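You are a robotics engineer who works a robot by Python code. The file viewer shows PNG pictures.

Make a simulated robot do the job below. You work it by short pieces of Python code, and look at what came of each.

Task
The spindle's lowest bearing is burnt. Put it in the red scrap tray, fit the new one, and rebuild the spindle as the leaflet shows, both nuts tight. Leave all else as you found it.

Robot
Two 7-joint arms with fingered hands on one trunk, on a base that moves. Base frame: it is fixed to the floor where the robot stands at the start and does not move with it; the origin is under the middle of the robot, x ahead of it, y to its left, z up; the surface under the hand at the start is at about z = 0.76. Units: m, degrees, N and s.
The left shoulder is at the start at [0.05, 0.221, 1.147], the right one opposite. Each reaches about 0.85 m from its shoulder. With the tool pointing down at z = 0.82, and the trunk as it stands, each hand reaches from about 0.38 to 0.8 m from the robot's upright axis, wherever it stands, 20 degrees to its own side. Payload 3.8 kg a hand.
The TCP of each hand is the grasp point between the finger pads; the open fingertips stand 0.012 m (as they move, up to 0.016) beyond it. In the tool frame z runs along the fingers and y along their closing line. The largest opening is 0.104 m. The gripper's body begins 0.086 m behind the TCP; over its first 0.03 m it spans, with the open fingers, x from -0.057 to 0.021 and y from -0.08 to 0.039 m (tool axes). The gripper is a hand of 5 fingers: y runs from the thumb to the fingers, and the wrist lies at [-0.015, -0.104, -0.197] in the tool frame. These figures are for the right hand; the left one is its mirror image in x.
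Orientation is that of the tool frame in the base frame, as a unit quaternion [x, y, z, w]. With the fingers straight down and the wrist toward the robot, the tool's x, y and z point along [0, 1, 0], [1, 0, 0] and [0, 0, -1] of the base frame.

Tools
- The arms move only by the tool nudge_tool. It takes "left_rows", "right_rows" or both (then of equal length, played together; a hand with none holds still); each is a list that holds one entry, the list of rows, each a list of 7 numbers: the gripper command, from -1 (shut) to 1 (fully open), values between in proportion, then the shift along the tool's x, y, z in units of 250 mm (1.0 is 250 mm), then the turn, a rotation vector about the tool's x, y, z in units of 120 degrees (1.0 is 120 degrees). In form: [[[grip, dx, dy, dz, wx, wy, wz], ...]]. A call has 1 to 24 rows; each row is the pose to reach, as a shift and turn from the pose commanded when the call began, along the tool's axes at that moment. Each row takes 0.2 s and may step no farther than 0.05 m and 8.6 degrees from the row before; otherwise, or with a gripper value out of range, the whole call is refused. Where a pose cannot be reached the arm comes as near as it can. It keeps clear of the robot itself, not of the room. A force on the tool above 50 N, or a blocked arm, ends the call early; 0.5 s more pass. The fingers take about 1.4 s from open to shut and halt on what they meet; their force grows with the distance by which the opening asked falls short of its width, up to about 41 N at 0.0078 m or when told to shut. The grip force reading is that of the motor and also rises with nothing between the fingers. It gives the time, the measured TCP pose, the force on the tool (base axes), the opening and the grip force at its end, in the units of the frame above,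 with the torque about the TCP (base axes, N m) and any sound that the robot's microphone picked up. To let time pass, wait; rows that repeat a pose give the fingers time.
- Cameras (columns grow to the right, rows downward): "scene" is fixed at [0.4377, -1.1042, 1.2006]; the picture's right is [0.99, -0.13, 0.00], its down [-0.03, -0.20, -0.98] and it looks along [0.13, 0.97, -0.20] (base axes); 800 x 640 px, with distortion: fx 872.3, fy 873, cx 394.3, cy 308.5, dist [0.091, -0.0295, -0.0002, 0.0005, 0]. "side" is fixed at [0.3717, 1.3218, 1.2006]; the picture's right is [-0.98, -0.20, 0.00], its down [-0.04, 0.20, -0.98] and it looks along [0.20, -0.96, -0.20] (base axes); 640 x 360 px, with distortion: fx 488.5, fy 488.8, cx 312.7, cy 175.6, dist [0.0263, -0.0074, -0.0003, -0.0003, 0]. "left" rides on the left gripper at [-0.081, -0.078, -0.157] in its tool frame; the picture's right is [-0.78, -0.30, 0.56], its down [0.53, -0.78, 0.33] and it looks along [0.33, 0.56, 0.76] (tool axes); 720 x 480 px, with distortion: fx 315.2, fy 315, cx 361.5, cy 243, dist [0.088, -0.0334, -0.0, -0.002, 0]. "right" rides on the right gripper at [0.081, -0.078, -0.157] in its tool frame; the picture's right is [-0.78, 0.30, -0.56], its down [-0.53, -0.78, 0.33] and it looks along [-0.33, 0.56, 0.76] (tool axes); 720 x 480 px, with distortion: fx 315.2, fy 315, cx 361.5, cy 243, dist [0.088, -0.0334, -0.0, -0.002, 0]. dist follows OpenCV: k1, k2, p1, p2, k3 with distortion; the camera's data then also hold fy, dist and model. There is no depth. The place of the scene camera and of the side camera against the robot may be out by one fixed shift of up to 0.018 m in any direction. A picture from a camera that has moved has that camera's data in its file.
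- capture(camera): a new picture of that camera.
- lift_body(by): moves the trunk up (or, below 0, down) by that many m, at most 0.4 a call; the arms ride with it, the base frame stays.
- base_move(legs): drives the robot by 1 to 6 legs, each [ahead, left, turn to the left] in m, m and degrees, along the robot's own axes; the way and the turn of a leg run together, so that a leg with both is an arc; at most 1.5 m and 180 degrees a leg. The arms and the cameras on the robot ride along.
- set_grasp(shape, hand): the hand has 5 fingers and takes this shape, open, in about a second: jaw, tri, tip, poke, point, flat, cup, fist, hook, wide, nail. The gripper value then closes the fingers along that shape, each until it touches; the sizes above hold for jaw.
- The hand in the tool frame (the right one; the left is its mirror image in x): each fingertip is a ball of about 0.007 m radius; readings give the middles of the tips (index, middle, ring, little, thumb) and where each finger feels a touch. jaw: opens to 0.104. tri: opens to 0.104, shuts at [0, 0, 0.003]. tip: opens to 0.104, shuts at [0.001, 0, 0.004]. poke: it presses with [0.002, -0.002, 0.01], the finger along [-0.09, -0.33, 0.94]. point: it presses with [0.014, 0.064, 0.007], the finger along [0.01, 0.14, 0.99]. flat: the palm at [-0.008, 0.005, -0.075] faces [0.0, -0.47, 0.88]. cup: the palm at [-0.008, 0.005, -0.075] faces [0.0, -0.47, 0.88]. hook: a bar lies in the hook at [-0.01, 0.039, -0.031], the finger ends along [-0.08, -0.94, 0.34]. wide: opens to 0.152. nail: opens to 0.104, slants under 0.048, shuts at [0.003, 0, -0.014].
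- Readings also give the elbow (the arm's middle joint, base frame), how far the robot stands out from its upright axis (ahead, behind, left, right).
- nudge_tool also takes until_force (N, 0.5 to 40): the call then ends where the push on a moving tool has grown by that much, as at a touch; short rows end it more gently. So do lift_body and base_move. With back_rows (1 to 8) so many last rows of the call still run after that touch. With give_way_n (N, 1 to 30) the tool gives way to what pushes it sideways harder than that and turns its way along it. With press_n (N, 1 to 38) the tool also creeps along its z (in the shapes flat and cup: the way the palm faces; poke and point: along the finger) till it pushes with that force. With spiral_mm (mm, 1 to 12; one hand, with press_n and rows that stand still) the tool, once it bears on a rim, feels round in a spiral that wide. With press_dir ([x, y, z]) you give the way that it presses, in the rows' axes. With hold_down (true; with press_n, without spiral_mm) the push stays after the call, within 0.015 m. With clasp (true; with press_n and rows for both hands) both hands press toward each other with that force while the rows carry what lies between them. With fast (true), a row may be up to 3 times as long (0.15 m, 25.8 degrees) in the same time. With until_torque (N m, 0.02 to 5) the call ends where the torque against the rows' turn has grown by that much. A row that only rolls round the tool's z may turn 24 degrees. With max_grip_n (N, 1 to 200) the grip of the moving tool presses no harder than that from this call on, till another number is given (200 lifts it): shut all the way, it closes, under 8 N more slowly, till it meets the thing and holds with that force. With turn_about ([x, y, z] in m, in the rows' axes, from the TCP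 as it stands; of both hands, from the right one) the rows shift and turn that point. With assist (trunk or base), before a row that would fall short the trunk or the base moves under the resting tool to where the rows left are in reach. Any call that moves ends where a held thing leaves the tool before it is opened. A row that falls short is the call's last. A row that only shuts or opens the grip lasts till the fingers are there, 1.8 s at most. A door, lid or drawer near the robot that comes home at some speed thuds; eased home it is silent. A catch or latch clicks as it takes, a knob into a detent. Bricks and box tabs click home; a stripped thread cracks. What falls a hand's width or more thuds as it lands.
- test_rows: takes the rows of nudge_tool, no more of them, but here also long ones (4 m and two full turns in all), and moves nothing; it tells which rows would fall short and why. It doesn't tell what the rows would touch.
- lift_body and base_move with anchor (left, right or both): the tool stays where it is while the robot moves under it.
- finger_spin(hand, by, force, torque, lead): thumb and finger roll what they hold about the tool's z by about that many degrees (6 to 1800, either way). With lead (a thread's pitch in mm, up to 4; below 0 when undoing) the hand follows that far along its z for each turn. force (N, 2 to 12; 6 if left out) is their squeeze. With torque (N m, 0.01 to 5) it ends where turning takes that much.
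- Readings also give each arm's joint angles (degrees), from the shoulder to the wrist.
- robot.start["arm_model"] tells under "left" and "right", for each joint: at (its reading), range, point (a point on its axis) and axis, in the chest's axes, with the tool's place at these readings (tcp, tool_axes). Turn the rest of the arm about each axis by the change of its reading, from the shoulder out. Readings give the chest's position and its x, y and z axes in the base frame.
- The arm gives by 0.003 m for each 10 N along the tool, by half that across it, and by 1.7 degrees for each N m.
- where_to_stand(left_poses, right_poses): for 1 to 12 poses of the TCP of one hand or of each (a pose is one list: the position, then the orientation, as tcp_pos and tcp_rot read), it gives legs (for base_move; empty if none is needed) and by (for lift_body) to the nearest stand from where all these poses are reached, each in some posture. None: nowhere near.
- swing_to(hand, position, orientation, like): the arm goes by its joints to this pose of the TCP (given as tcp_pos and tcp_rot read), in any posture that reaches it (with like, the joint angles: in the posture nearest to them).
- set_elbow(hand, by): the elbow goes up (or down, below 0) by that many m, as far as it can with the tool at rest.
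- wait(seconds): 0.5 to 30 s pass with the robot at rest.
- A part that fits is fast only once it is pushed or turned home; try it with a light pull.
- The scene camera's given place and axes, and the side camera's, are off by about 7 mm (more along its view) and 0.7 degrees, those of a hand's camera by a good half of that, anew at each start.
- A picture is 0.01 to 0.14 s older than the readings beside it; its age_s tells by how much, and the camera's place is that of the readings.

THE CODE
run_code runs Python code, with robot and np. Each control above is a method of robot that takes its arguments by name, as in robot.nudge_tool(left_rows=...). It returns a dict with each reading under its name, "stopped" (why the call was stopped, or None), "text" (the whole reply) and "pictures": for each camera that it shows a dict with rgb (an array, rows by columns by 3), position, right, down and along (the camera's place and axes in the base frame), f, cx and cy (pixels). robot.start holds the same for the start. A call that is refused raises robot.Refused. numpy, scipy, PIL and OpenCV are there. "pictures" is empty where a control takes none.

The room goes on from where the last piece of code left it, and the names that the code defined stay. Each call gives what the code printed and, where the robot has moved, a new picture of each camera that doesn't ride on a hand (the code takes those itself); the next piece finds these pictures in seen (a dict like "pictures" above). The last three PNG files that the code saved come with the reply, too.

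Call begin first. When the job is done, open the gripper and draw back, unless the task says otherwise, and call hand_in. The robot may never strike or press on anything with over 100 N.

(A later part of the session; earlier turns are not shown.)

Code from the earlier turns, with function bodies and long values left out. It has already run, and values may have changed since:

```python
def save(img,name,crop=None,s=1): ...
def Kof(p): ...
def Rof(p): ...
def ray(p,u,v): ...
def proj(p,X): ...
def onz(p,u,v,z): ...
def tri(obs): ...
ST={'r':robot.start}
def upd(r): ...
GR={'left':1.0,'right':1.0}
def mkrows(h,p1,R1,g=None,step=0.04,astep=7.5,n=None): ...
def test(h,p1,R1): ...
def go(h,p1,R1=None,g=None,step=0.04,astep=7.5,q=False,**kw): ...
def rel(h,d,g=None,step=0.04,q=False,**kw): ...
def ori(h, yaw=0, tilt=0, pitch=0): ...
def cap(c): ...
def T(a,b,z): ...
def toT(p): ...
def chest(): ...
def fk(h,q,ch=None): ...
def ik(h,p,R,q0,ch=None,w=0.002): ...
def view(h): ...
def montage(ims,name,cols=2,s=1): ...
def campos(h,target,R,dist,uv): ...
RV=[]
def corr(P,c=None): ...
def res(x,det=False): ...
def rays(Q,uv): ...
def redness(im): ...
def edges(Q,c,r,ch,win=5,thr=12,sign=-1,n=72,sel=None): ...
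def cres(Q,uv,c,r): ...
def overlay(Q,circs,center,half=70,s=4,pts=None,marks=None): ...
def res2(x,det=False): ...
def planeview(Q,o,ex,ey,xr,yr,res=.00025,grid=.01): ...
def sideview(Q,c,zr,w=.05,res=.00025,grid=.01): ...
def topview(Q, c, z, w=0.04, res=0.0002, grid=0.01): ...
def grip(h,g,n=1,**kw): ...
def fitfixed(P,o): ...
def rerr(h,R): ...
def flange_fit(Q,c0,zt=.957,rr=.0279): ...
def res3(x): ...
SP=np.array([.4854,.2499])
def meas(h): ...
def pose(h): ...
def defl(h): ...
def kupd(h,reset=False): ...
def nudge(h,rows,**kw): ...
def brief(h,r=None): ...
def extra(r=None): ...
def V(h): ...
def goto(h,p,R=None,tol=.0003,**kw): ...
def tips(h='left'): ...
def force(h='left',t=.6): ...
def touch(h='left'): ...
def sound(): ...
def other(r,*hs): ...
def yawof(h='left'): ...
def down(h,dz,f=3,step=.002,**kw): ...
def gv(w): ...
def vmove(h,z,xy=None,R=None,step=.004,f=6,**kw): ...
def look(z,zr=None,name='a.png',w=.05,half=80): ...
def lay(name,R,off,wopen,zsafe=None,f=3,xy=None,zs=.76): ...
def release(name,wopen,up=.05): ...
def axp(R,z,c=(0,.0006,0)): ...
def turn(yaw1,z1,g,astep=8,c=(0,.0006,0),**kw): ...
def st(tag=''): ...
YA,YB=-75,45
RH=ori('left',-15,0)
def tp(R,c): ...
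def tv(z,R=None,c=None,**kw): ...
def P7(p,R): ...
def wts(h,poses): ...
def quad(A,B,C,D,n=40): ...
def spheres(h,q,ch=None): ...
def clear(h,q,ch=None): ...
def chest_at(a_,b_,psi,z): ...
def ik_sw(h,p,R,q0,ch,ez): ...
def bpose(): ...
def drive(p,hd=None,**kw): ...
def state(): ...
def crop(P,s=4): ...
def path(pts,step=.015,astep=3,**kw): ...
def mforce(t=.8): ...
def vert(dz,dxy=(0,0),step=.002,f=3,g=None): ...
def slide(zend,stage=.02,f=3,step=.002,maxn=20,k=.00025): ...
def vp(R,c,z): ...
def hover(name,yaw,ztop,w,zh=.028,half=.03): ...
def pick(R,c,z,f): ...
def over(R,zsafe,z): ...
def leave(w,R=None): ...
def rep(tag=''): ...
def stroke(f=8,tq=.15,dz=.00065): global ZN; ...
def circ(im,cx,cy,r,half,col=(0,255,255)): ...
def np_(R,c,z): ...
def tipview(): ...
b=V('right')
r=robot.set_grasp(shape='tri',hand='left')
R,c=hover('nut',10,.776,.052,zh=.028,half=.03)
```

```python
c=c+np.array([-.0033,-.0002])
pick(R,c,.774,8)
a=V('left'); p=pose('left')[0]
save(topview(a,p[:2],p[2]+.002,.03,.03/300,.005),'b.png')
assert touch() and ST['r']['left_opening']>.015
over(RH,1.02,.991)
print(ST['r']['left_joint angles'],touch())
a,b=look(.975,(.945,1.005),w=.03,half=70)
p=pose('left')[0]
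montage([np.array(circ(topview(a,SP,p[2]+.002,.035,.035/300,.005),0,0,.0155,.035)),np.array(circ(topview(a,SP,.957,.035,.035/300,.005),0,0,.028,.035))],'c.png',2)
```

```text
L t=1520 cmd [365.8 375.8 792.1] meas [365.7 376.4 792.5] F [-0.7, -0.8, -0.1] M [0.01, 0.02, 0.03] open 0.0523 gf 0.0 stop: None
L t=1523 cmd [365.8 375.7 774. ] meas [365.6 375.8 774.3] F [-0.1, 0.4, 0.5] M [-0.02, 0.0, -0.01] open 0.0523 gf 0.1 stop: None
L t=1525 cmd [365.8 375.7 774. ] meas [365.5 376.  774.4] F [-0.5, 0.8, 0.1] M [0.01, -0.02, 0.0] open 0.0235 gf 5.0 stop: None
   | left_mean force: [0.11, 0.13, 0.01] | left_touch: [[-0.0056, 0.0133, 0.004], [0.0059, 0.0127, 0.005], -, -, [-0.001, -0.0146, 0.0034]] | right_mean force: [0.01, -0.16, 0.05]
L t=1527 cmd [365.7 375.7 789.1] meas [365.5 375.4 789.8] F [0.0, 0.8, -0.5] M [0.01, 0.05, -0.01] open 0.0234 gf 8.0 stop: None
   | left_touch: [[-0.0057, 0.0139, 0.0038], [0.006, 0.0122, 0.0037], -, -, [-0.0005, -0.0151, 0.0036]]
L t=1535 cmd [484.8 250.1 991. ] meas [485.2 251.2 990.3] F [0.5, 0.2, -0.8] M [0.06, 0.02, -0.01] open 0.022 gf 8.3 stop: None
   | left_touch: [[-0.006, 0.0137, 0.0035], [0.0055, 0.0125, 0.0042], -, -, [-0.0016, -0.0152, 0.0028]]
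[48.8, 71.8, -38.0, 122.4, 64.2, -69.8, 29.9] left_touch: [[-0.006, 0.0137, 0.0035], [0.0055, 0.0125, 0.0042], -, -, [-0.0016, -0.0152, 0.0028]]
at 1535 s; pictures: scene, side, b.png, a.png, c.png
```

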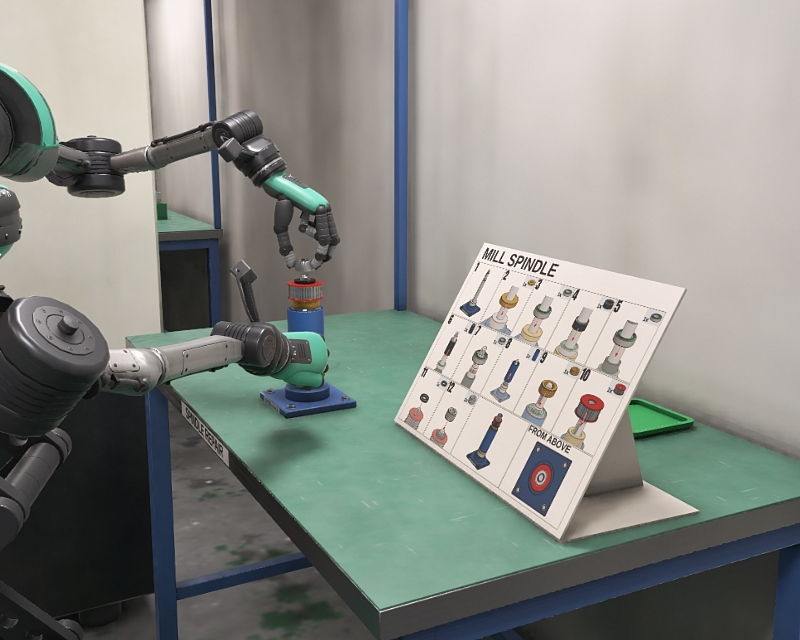

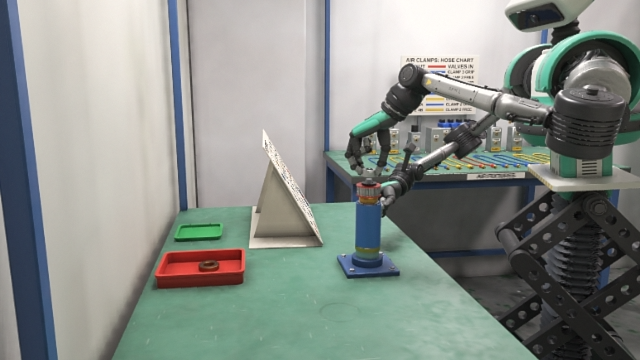

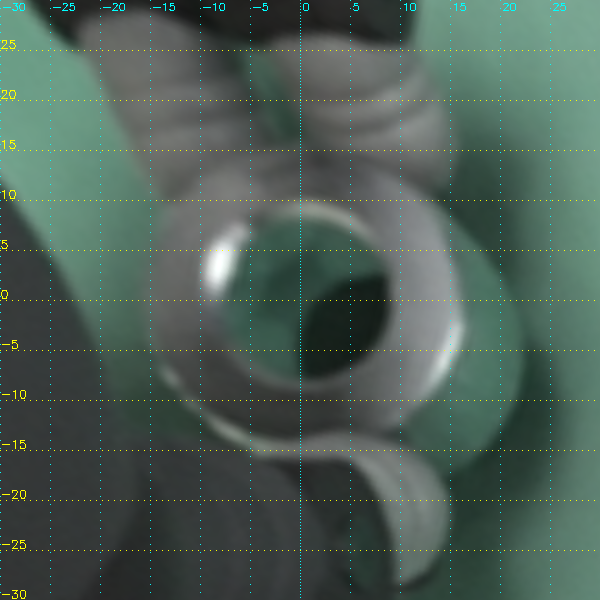

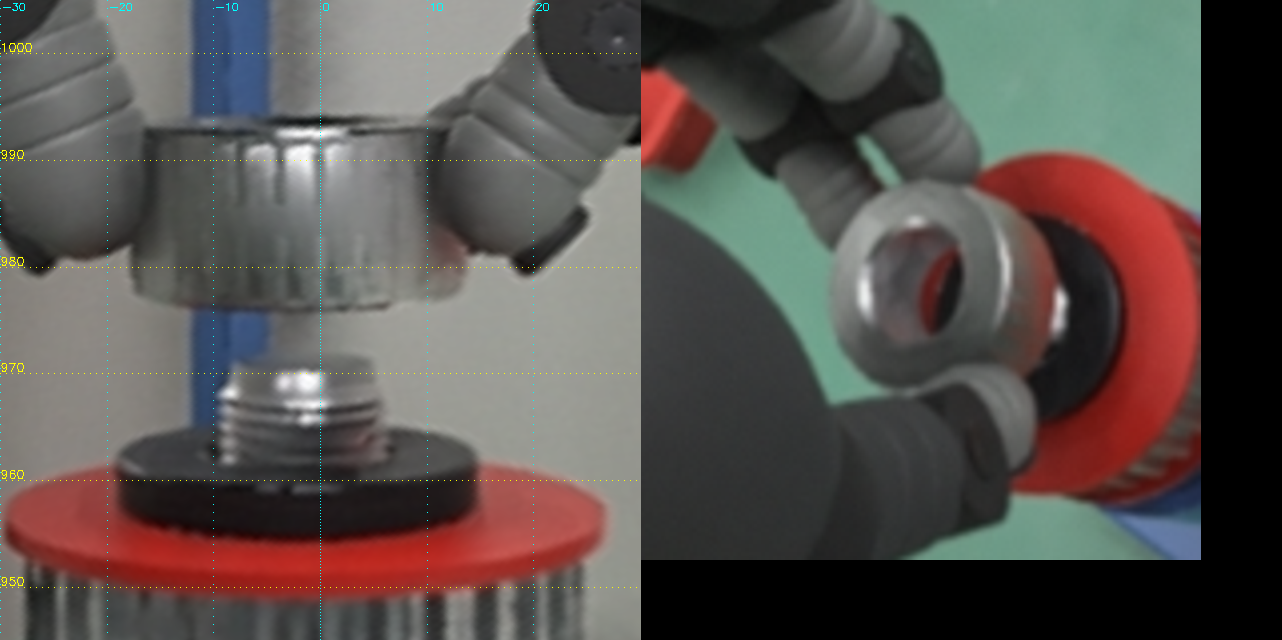

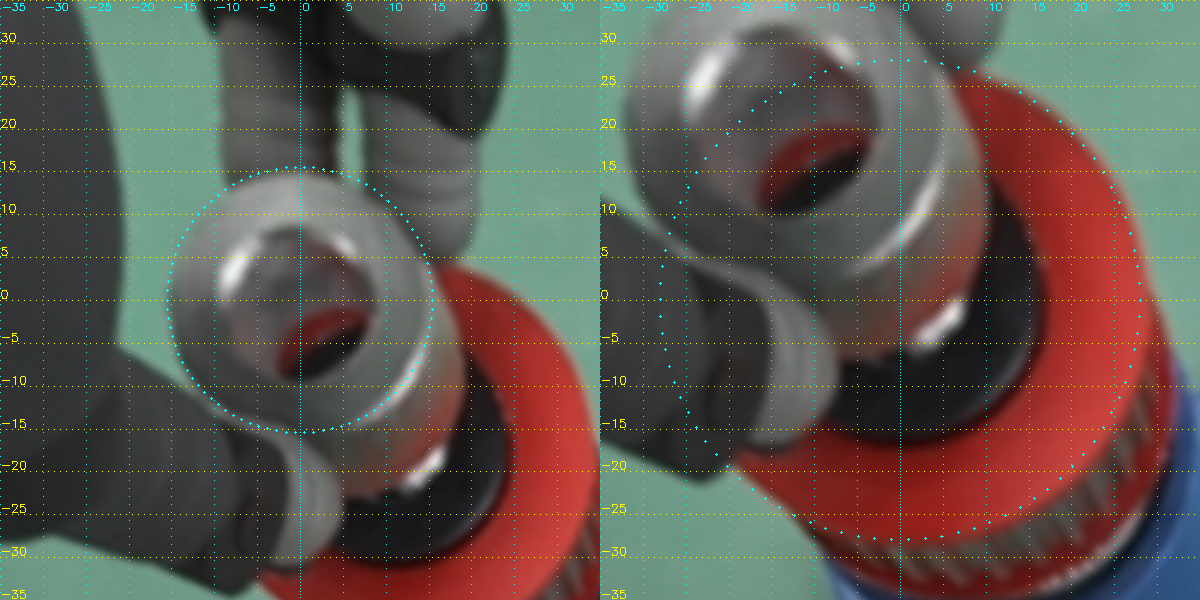

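```python
vert(0,(.0002,-.0006),f=None)
r=vert(-.012,step=.0007,f=2.5); rep('touch'); print(mforce(),touch())
a,b=look(.975,(.945,1.005),w=.03,half=70)
for y in (45,-75): print(test('left',axp(ori('left',y,0),.983),ori('left',y,0)))
```

```text
touch yaw -14.8 p [486.  248.3 982.4] F [0.4, 0.8, -0.3] M [0.01, 0.01, -0.01] op 0.0219 gf None stopped in row 16 (left hand): the force on the tool changed by as much as was asked; the commanded pose now lies on the row's line, as far along as the tool got []
[-0.48  0.84 -0.6 ] left_touch: [[-0.0061, 0.0145, 0.0031], [0.007, 0.0135, 0.0044], -, -, [-0.0009, -0.0153, 0.003]]
every row is in reach
left fingertips at the last pose, as now bent (base frame): [[0.503, 0.257, 0.979], [0.491, 0.269, 0.979], [0.464, 0.265, 1.049], [0.455, 0.273, 1.053], [0.469, 0.236, 0.98]]
every row is in reach
left fingertips at the last pose, as now bent (base frame): [[0.48, 0.232, 0.979], [0.497, 0.236, 0.979], [0.508, 0.262, 1.049], [0.519, 0.266, 1.053], [0.479, 0.272, 0.98]]
at 1539 s; pictures: scene, side, a.png
```

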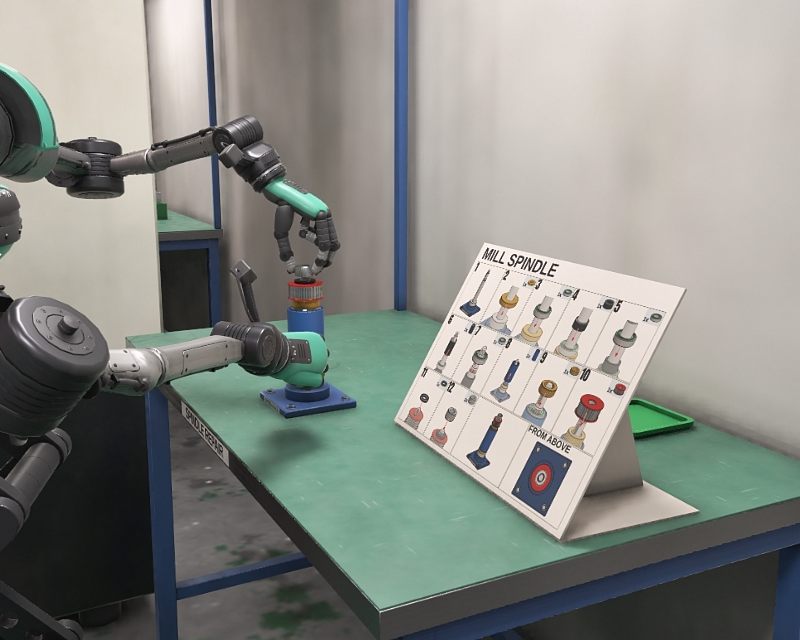

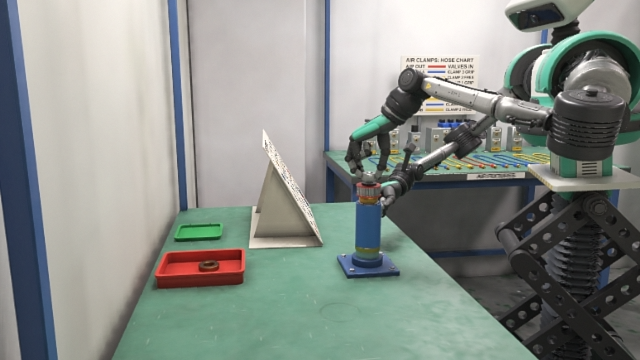

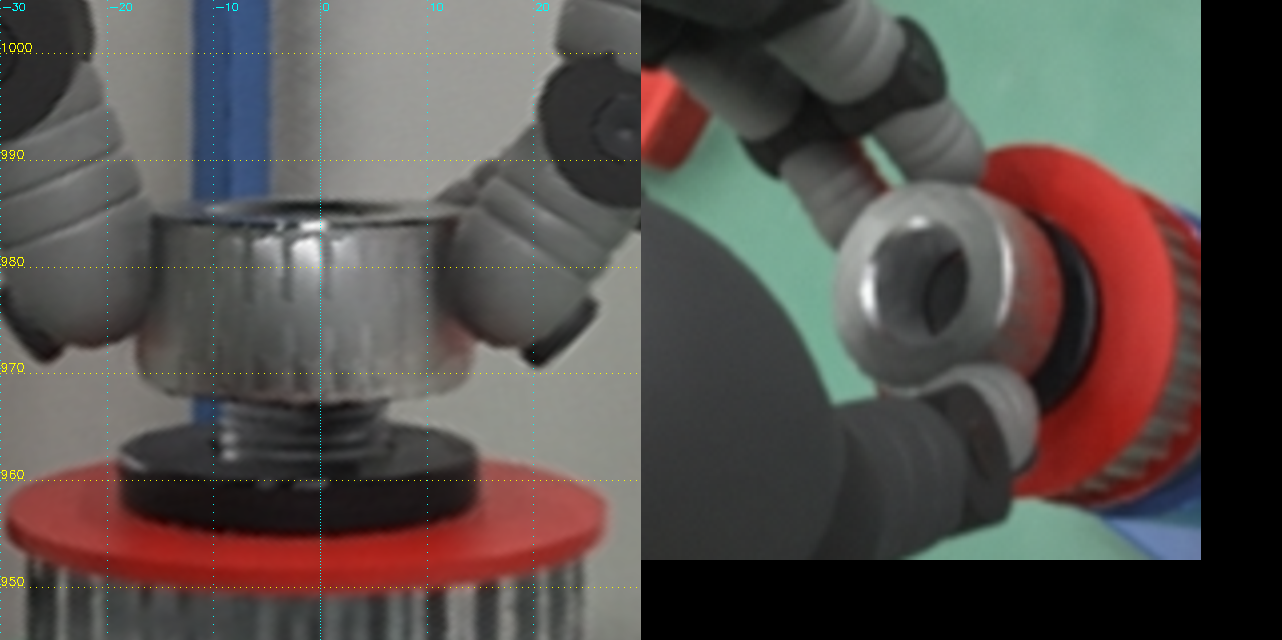

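```python
CT=(0,-.0003,0)
vert(-.0006,f=None); rep('press')
turn(-75,.9812,-1,astep=6,c=CT,until_torque=.12); rep('cw')
ZN=.9815
def stroke(f=8,tq=.12,dz=.00065,w=.044):
    global ZN
    grip('left',gv(w),2)
    turn(YB,ZN,gv(w),astep=14,c=CT)
    assert not ST['r']['stopped']
    grip('left',-1,3,max_grip_n=f); rep(' grip')
    turn(YA,ZN-dz,-1,astep=8,c=CT,until_torque=tq); rep('cw')
    ZN-=dz*(YB-yawof())/(YB-YA)
    return ST['r']['stopped']
if not ST['r']['stopped']:
    for i in range(3):
        if stroke(): break
    grip('left',gv(.044),2); turn(-15,ZN,gv(.044),astep=14,c=CT)
a,b=look(.975,(.945,1.005),w=.03,half=70)
```

```text
press yaw -14.8 p [486.  248.3 981.8] F [-0.1, 1.5, 0.8] M [-0.02, 0.02, -0.02] op 0.0219 gf None None []
cw yaw -75.2 p [485.1 249.7 980.8] F [1.6, -0.8, -1.4] M [0.0, -0.01, 0.03] op 0.0222 gf None None []
 grip yaw 45.1 p [485.8 249.9 981.8] F [1.2, 0.2, 1.1] M [0.02, 0.0, 0.0] op 0.0226 gf None None []
cw yaw -75.2 p [485.5 249.5 981.2] F [1.4, -1.8, 0.8] M [-0.01, 0.0, 0.06] op 0.0215 gf None None []
 grip yaw 45.1 p [485.8 250.4 981.1] F [0.2, 0.5, 0.4] M [0.0, 0.01, 0.01] op 0.0241 gf None None []
cw yaw -75.1 p [485.5 249.6 980.2] F [1.9, -1.8, 1.1] M [0.03, 0.04, 0.03] op 0.0216 gf None None []
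 grip yaw 45.1 p [485.5 250.2 980.2] F [-1.2, -1.5, 0.4] M [-0.03, -0.01, -0.05] op 0.023 gf None None []
cw yaw -75.0 p [485.6 249.7 979.5] F [0.8, -0.1, 0.8] M [-0.03, 0.02, 0.03] op 0.0239 gf None None []
at 1575 s; pictures: scene, side, a.png
```

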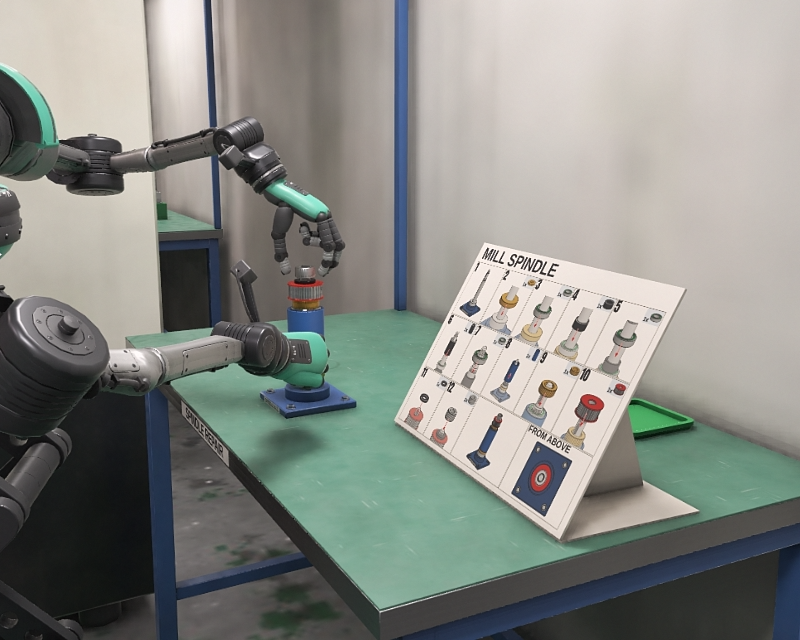

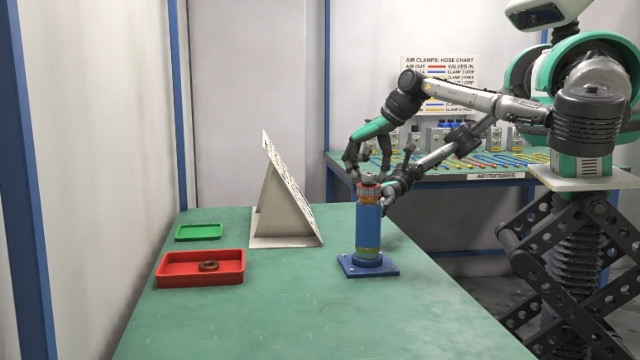

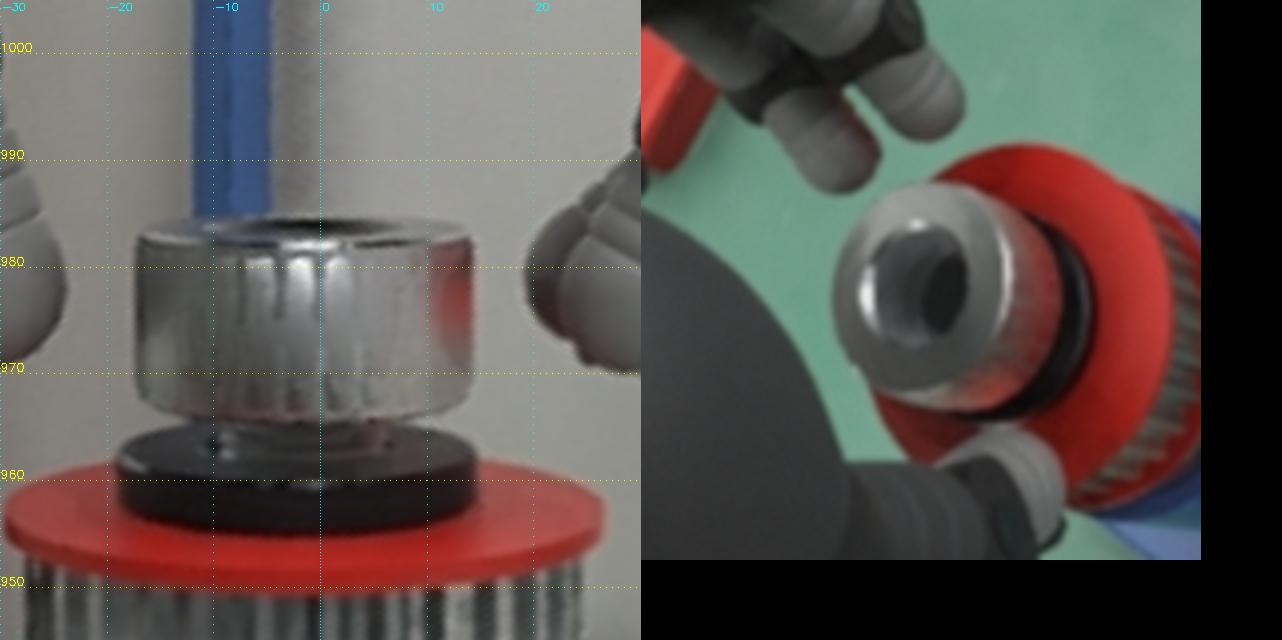

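```python
for i in range(10):
    s=stroke(dz=.0006,tq=.09)
    if s or ST['r']['left_moment'][2]>.11: break
print(i,ZN)
a,b=look(.975,(.945,1.005),w=.03,half=70)
```

```text
grip yaw 45.0 p [485.7 250.3 979.5] F [-0.1, -0.3, -0.2] M [-0.02, 0.01, 0.0] op 0.0237 gf None None []
cw yaw -75.0 p [485.4 249.6 979. ] F [2.0, -1.0, 0.5] M [-0.02, 0.0, 0.04] op 0.0225 gf None None []
 grip yaw 45.2 p [485.7 250.1 979. ] F [1.1, 1.5, 0.5] M [0.05, -0.02, 0.01] op 0.0242 gf None None []
cw yaw -75.0 p [485.4 249.5 978.4] F [0.8, -0.1, 3.6] M [0.03, 0.01, 0.04] op 0.0229 gf None None []
 grip yaw 44.9 p [485.7 250.3 978.4] F [-0.2, -0.3, -0.4] M [0.02, -0.06, 0.0] op 0.0231 gf None None []
cw yaw -75.1 p [485.5 249.6 977.7] F [3.5, -1.5, 0.2] M [-0.02, -0.04, 0.01] op 0.0242 gf None None []
 grip yaw 45.1 p [485.5 250.2 977.6] F [0.9, 2.0, -0.1] M [0.05, -0.07, 0.01] op 0.0223 gf None None []
cw yaw -75.0 p [485.5 249.6 977.1] F [2.5, -2.4, -0.1] M [0.01, -0.03, 0.02] op 0.0208 gf None None []
 grip yaw 45.1 p [485.6 250.1 977.2] F [-0.1, 0.4, 0.7] M [0.01, -0.02, 0.01] op 0.0202 gf None None []
cw yaw -75.0 p [485.5 249.6 976.6] F [1.9, -1.0, 1.0] M [-0.01, -0.02, 0.02] op 0.0219 gf None None []
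 grip yaw 44.8 p [485.5 250.2 976.6] F [1.0, 0.1, -0.1] M [0.06, -0.03, 0.06] op 0.0216 gf None None []
cw yaw -75.2 p [485.5 249.5 975.9] F [4.0, -1.1, 0.4] M [0.0, -0.01, 0.04] op 0.0219 gf None None []
 grip yaw 45.0 p [485.7 250.3 976. ] F [0.4, -0.1, 0.3] M [0.0, -0.03, -0.01] op 0.0224 gf None None []
cw yaw -75.0 p [485.4 249.5 975.4] F [3.3, 0.7, -0.7] M [0.0, -0.03, 0.07] op 0.0212 gf None None []
 grip yaw 45.0 p [485.5 250.  975.2] F [-0.3, -0.3, -0.4] M [0.02, 0.0, -0.03] op 0.0242 gf None None []
cw yaw -75.1 p [485.4 249.6 974.7] F [1.2, 0.8, -0.7] M [0.02, -0.03, 0.05] op 0.0231 gf None None []
 grip yaw 45.1 p [485.7 250.1 974.8] F [0.9, 0.6, 0.4] M [0.02, -0.03, 0.03] op 0.024 gf None None []
cw yaw -12.3 p [485.9 249.2 974.6] F [-1.3, -0.9, 0.7] M [0.02, -0.02, 0.1] op 0.0226 gf None stopped in row 9 (left hand): the torque grew by the amount asked; the commanded pose is now the measured one []
8 0.974459744345729
at 1657 s; pictures: scene, side, a.png
```

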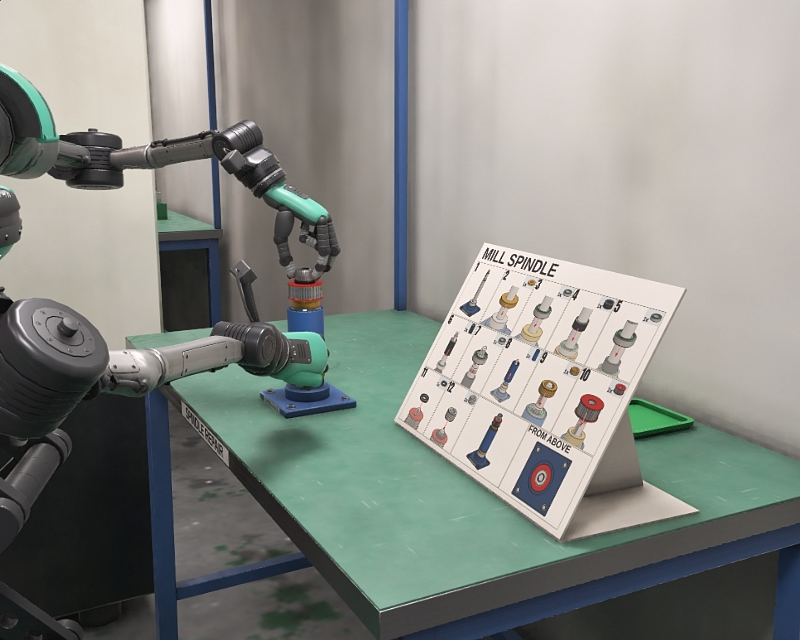

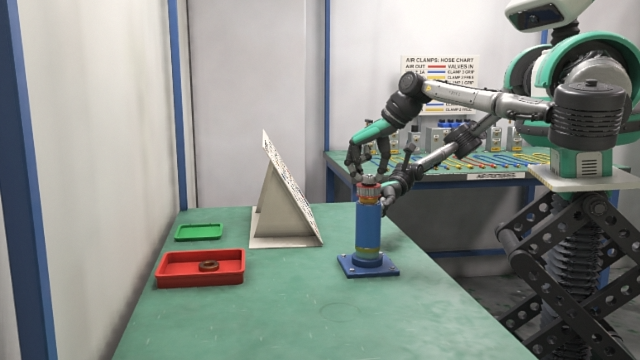

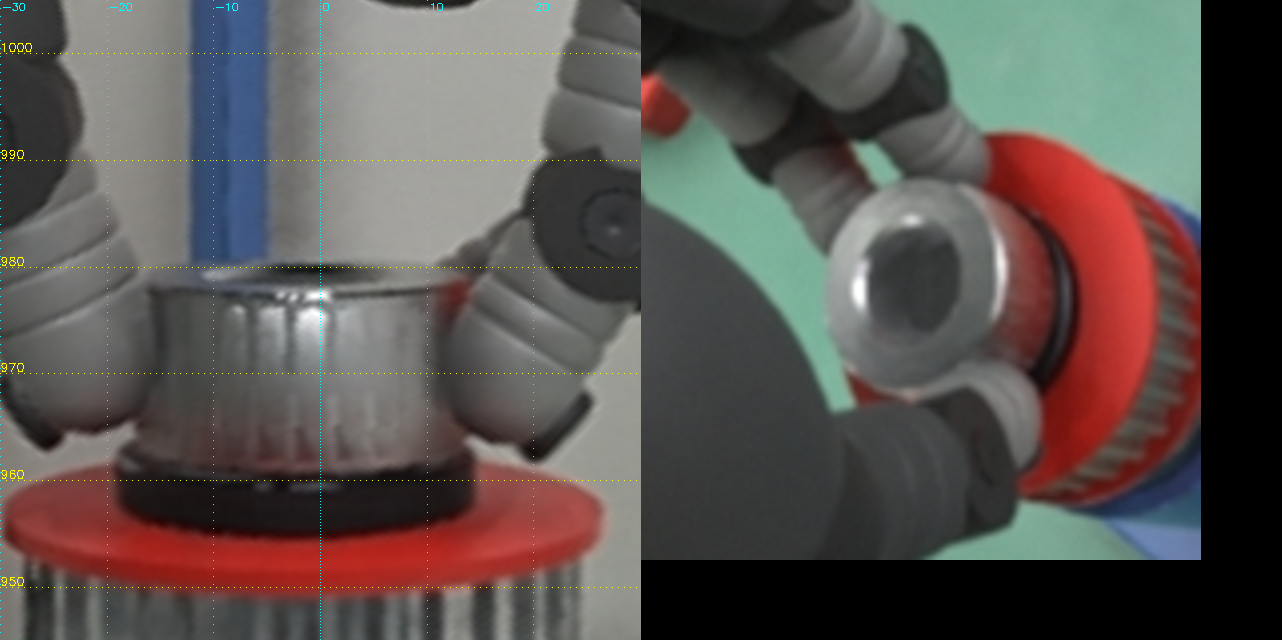

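```python
grip('left',gv(.044),2)
turn(40,.9745,gv(.044),astep=14,c=CT)
grip('left',-1,3,max_grip_n=26); rep(' grip'); print(touch())
y=40
for i in range(40):
    y-=2.5
    turn(y,.9745,-1,c=CT); r=ST['r']; print(round(yawof(),1),r['left_moment'],r['left_force'],r['left_opening'],r['left_grasp_force'],sound())
    if r['left_moment'][2]>.42 or r['stopped'] or sound() or r['left_opening']<.012: break
print(touch())
a,b=look(.975,(.945,1.005),w=.03,half=70)
```

```text
grip yaw 39.8 p [485.8 250.6 974.1] F [-1.2, 0.7, 0.6] M [0.02, -0.03, -0.02] op 0.0216 gf None None []
left_touch: [[-0.0072, 0.0125, 0.0044], [0.0068, 0.012, 0.0032], -, -, [-0.0008, -0.0157, 0.0032]]
37.5 [0.03, 0.0, -0.03] [-1.6, -0.8, -0.2] 0.0199 26.2 []
35.0 [0.03, -0.01, 0.08] [-2.1, 0.9, 0.1] 0.0197 25.8 []
32.5 [-0.01, 0.01, 0.12] [-2.4, 1.0, -1.9] 0.0196 26.1 []
30.0 [0.04, -0.01, 0.1] [-1.5, 1.6, 1.0] 0.0196 26.0 []
27.5 [0.06, 0.01, 0.18] [-0.5, 3.7, 0.4] 0.0197 26.2 []
25.0 [0.08, 0.03, 0.23] [-2.1, 4.1, -1.8] 0.0197 26.0 []
22.5 [-0.01, 0.0, 0.21] [-1.6, 2.3, -1.6] 0.0197 26.0 []
20.0 [0.04, 0.03, 0.22] [-1.9, 2.6, -2.9] 0.0197 26.3 []
17.5 [0.03, 0.01, 0.27] [-1.8, 2.8, -3.0] 0.0196 25.8 []
15.0 [0.09, -0.05, 0.27] [0.8, 2.6, -0.1] 0.0196 26.4 []
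12.5 [0.06, -0.04, 0.31] [-0.5, 3.2, 0.1] 0.0196 25.7 []
10.0 [0.04, -0.02, 0.27] [-2.6, 3.6, -0.5] 0.0196 26.3 []
7.5 [0.05, 0.02, 0.37] [-0.7, 3.4, -0.2] 0.0196 26.2 []
5.0 [0.11, -0.01, 0.39] [-2.4, 5.0, -0.7] 0.0196 26.2 []
2.5 [0.06, -0.02, 0.29] [-1.1, 4.2, 0.3] 0.0205 26.2 []
-0.0 [0.08, -0.03, 0.37] [-0.3, 3.5, -0.7] 0.0206 26.1 []
-2.5 [-0.05, -0.08, 0.02] [4.8, 8.3, 0.7] 0.0183 26.4 []
   (filter reset, off by [5.7 4.1 0.3] 0.5 )
-4.8 [0.06, -0.02, 0.01] [11.5, 11.9, 0.7] 0.0088 25.9 []
left_touch: [[-0.0084, 0.0094, 0.0042], [0.0058, 0.005, 0.0046], -, -, [0.0081, 0.0005, 0.0]]
at 1672 s; pictures: scene, side, a.png
```

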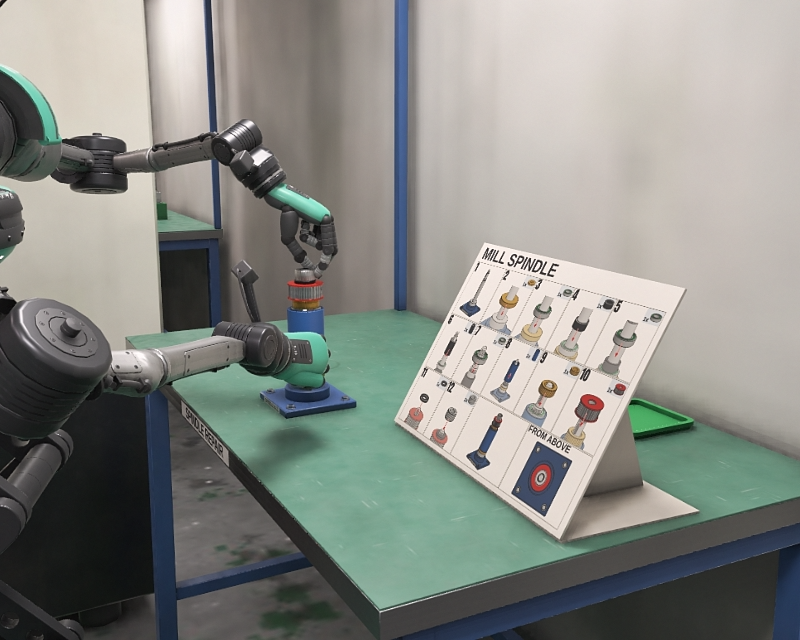

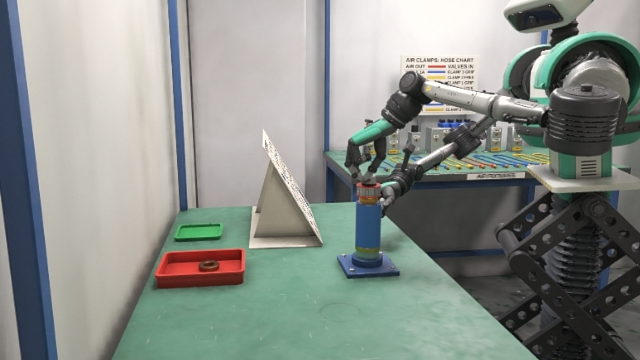

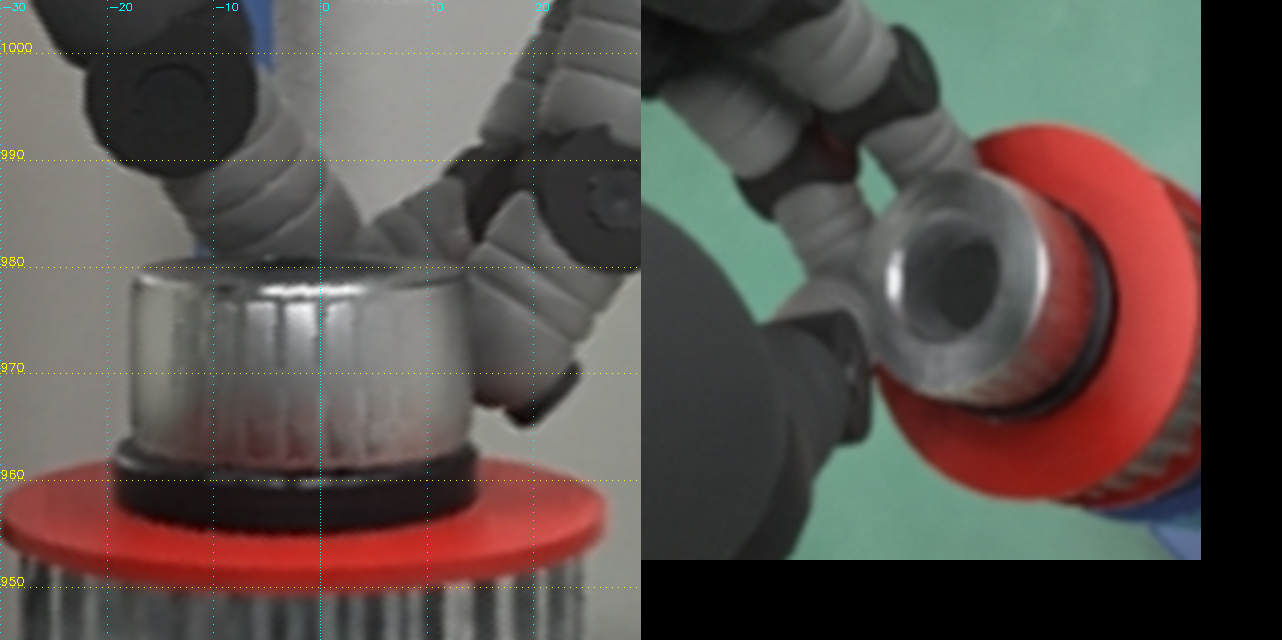

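```python
grip('left',gv(.05),3); rep('open'); print(touch())
kupd('left',True)
goto('left',axp(ori('left',-5,0),.978,CT),ori('left',-5,0),step=.002)
turn(20,.9745,gv(.046),astep=8,c=CT); rep('ready')
a,b=look(.975,(.945,1.005),w=.03,half=70)
p=pose('left')[0]
montage([np.array(circ(topview(a,p[:2],.9775,.035,.035/300,.005),0,0,.0155,.035))],'c.png',1)
```

```text
open yaw -4.7 p [492.4 254.9 975.5] F [0.6, -0.3, 0.5] M [0.04, 0.0, 0.03] op 0.0523 gf None None []
None
   (filter reset, off by [-8.6 -6.7 -2.2] 0.7 )
L t=1678 cmd [485.4 250.1 978.1] meas [484.8 250.5 978.3] F [0.7, 0.6, 0.1] M [-0.01, 0.01, -0.01] open 0.0521 gf 0.1 stop: None
ready yaw 20.0 p [486.  250.  974.8] F [-0.5, 0.2, 0.4] M [-0.02, 0.04, -0.03] op 0.0445 gf None None []
at 1679 s; pictures: scene, side, a.png, c.png
```

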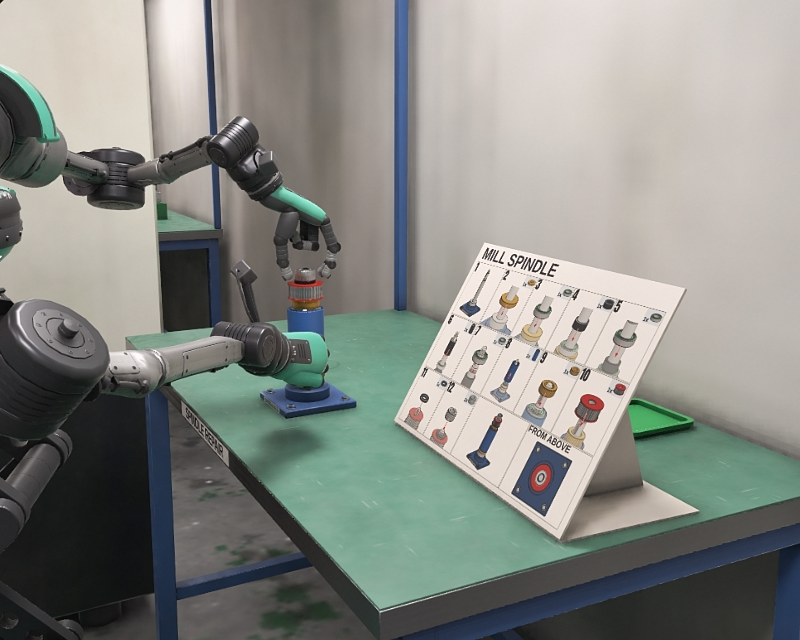

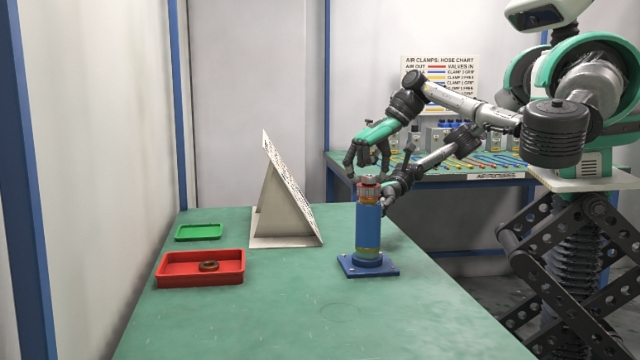

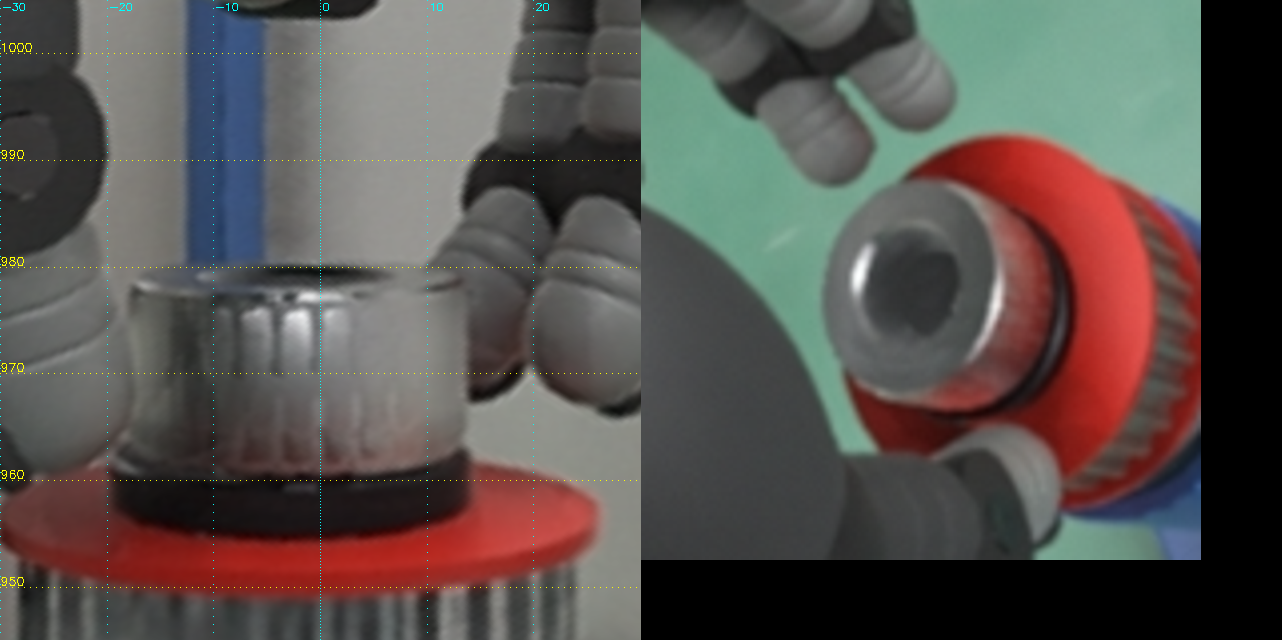

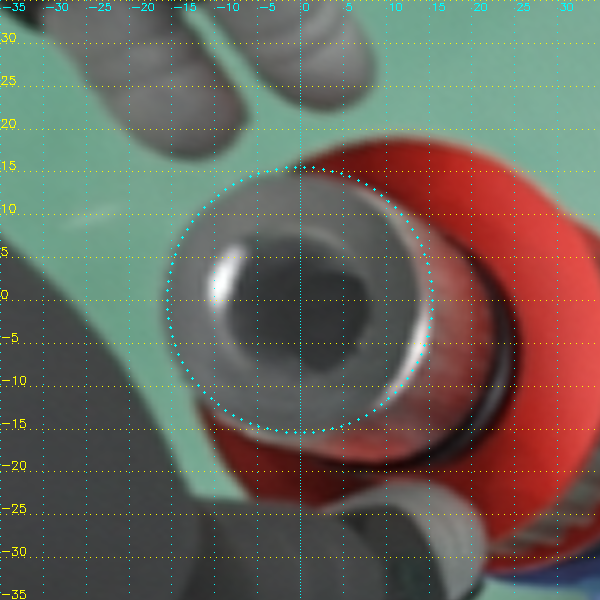

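```python
CT2=(.0006,-.0003,0)
turn(19.9,.9738,gv(.046),c=CT2)
grip('left',-1,3,max_grip_n=34); rep(' grip'); print(touch())
y=19.9; best=0
for i in range(14):
    y-=1.5
    turn(y,.9738,-1,c=CT2); r=ST['r']; m=r['left_moment'][2]; best=max(best,m)
    print(round(yawof(),1),r['left_moment'],r['left_force'],r['left_opening'],r['left_grasp_force'],touch(),sound())
    if m>.45 or r['stopped'] or sound() or np.hypot(*r['left_force'][:2])>7.5 or m<best-.09: break
grip('left',gv(.05),3); rep('open')
```

```text
grip yaw 19.9 p [486.1 249.6 973.7] F [-4.4, 6.4, 0.5] M [0.28, 0.04, 0.1] op 0.0172 gf None None []
left_touch: [[-0.0116, 0.0128, 0.005], [0.0049, 0.0113, 0.0093], -, -, [-0.0037, -0.0161, 0.0018]]
18.4 [-0.03, 0.01, -0.13] [-0.9, 1.1, 0.3] 0.0198 33.6 left_touch: [[0.0001, 0.014, 0.0041], [0.0119, 0.0092, 0.0024], -, -, [0.0001, -0.0159, 0.0015]] []
open yaw 18.4 p [485.9 249.4 973.4] F [1.1, 0.2, -0.2] M [0.01, 0.03, 0.02] op 0.0502 gf None None []
at 1684 s; pictures: scene, side
```

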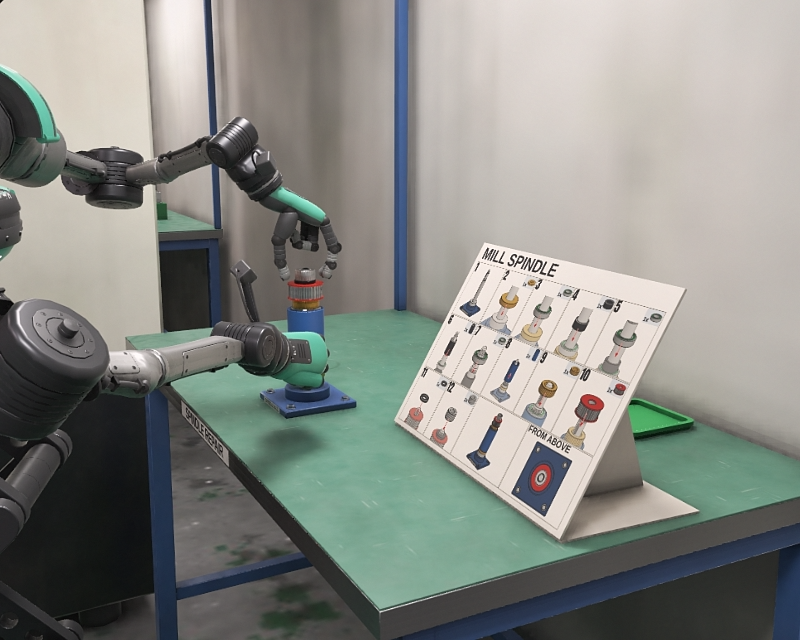

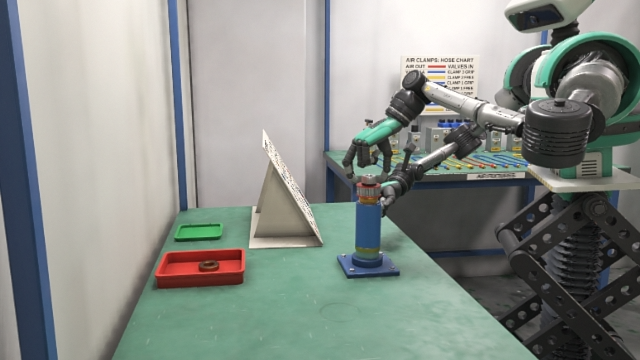

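```python
turn(25,.9745,gv(.044),c=(.0002,-.0003,0))
grip('left',-1,3,max_grip_n=12); grip('left',-1,3,max_grip_n=26); rep(' grip'); print(touch())
def mom(n=4):
    return np.mean([robot.capture(camera='side')['left_moment'][2] for _ in range(n)])
try:
    print(mom()); usem=True
except Exception as e:
    print('no moment in capture',e); usem=False
y=25; best=0
for i in range(16):
    y-=1.5
    turn(y,.9745,-1,c=(.0002,-.0003,0)); r=ST['r']; m=r['left_moment'][2]
    if m>.22:
        ms=[m]+[grip('left',-1,1)['left_moment'][2] for _ in range(2)]; m=np.mean(ms); r=ST['r']
    best=max(best,m)
    print(round(yawof(),1),round(m,3),r['left_force'],r['left_opening'],touch(),sound())
    if m>.40 or r['stopped'] or sound() or np.hypot(*r['left_force'][:2])>6.5 or m<best-.07: break
grip('left',gv(.05),3); rep('open')
```

```text
grip yaw 25.0 p [485.8 249.8 974.4] F [0.7, -1.5, 0.4] M [0.02, -0.05, -0.01] op 0.0183 gf None None []
left_touch: [[-0.0067, 0.0133, 0.0041], [0.0073, 0.0129, 0.0039], -, -, [0.0001, -0.016, 0.0031]]
no moment in capture 'left_moment'
23.5 0.03 [-0.7, -2.2, 0.5] 0.0187 left_touch: [[-0.0062, 0.0118, 0.0043], [0.0078, 0.0123, 0.0033], -, -, [-0.0003, -0.0172, 0.003]] []
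22.0 0.04 [1.7, -2.7, -0.8] 0.018 left_touch: [[-0.0072, 0.0118, 0.0044], [0.0073, 0.011, 0.0044], -, -, [-0.001, -0.0171, 0.003]] []
20.5 0.09 [1.1, -2.6, -0.2] 0.0182 left_touch: [[-0.0064, 0.0117, 0.0036], [0.008, 0.013, 0.0048], -, -, [0.0002, -0.0174, 0.0031]] []
19.0 0.07 [1.4, -3.3, -0.4] 0.0182 left_touch: [[-0.0053, 0.0125, 0.0034], [0.0076, 0.0114, 0.0048], -, -, [-0.0012, -0.0163, 0.0032]] []
17.5 0.13 [2.3, -1.9, 0.2] 0.0182 left_touch: [[-0.0057, 0.0125, 0.0041], [0.0085, 0.0121, 0.0038], -, -, [-0.002, -0.0162, 0.0031]] []
16.0 0.12 [1.8, -1.4, 0.2] 0.0182 left_touch: [[-0.0059, 0.0135, 0.0032], [0.0083, 0.0128, 0.0041], -, -, [-0.0022, -0.0161, 0.0035]] []
14.5 0.19 [1.0, 0.4, 0.2] 0.0182 left_touch: [[-0.0058, 0.0118, 0.0041], [0.0074, 0.0117, 0.0035], -, -, [-0.001, -0.0153, 0.0034]] []
13.0 0.17 [2.2, -0.5, 0.2] 0.0182 left_touch: [[-0.0059, 0.0129, 0.0049], [0.0065, 0.0127, 0.0044], -, -, [-0.003, -0.0162, 0.0027]] []
11.5 0.233 [-0.5, 4.2, -0.5] 0.018 left_touch: [[-0.0051, 0.0116, 0.0041], [0.0074, 0.0122, 0.005], -, -, [-0.001, -0.016, 0.0028]] []
10.0 0.303 [-0.6, 2.8, -0.9] 0.018 left_touch: [[-0.006, 0.0114, 0.004], [0.0073, 0.012, 0.0048], -, -, [0.0002, -0.016, 0.0029]] []
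8.5 0.347 [-0.3, 1.9, 0.5] 0.0178 left_touch: [[-0.0066, 0.0137, 0.0052], [0.0071, 0.012, 0.0054], -, -, [0.0001, -0.0167, 0.003]] []
7.0 0.377 [-0.8, 3.5, -0.5] 0.0183 left_touch: [[-0.0063, 0.0128, 0.0048], [0.007, 0.0123, 0.0049], -, -, [-0.0004, -0.0154, 0.0026]] []
5.5 0.403 [-1.5, 3.5, -2.2] 0.0183 left_touch: [[-0.0065, 0.0125, 0.0042], [0.0077, 0.0121, 0.0053], -, -, [-0.0008, -0.0165, 0.0029]] []
open yaw 5.5 p [486.1 250.  974.5] F [-0.7, 0.9, 0.6] M [0.01, 0.01, -0.02] op 0.0499 gf None None []
at 1702 s; pictures: scene, side
```

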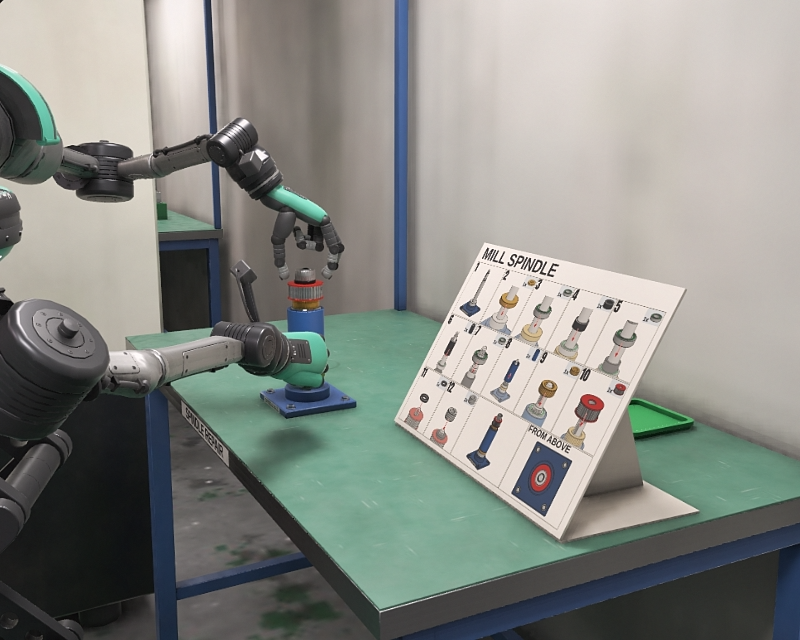

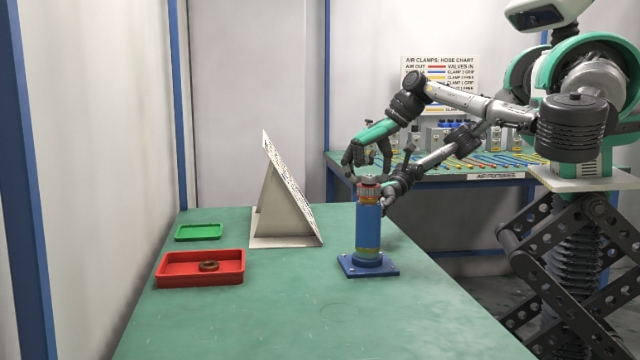

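```python
r=vert(.05,step=.005,f=4); rep('up'); assert not r['stopped']
go('left',[.42,.40,1.03],ori('left',0,0),g=1,step=.025,astep=5)
b=V('right'); rb=RV[4] if isinstance(RV[4],dict) else RV[4][0]
print(b['position'],rb['position'])
montage([sideview(b,SP,(.90,.99),.045,.09/640,.01),sideview(rb,SP,(.90,.99),.045,.09/640,.01)],'a.png',2)
print(pose('right')[0], robot.start['right_tcp_pos'], robot.start['left_tcp_pos'], robot.start['right_tcp_rot'], robot.start['left_tcp_rot'], ST['r']['right_joint angles'], robot.start['right_joint angles'])
print(list(robot.start['pictures'].keys()))
```

```text
up yaw 5.5 p [ 486.1  250.1 1024.7] F [0.6, -0.2, 0.4] M [-0.03, -0.02, 0.01] op 0.0499 gf None None []
L t=1706 cmd [ 420.2  400.3 1030.8] meas [ 420.6  401.1 1032.9] F [0.6, 1.0, -0.7] M [0.01, 0.01, -0.02] open 0.0981 gf 0.1 stop: None
[0.3993 0.0365 1.005 ] [ 0.4008 -0.0236  1.0077]
[0.4539 0.1544 0.8554] [0.5536, -0.0068, 1.098] [0.4482, 0.3936, 1.1751] [0.708, 0.707, 0.0, 0.0] [0.707, 0.707, 0.0, 0.0] [48.6, 26.8, -75.1, 93.8, -129.5, 16.3, -110.2] [100.0, 21.4, -67.9, 93.4, -122.2, 98.3, -116.8]
['scene', 'right', 'left', 'side']
at 1706 s; pictures: scene, side, a.png
```

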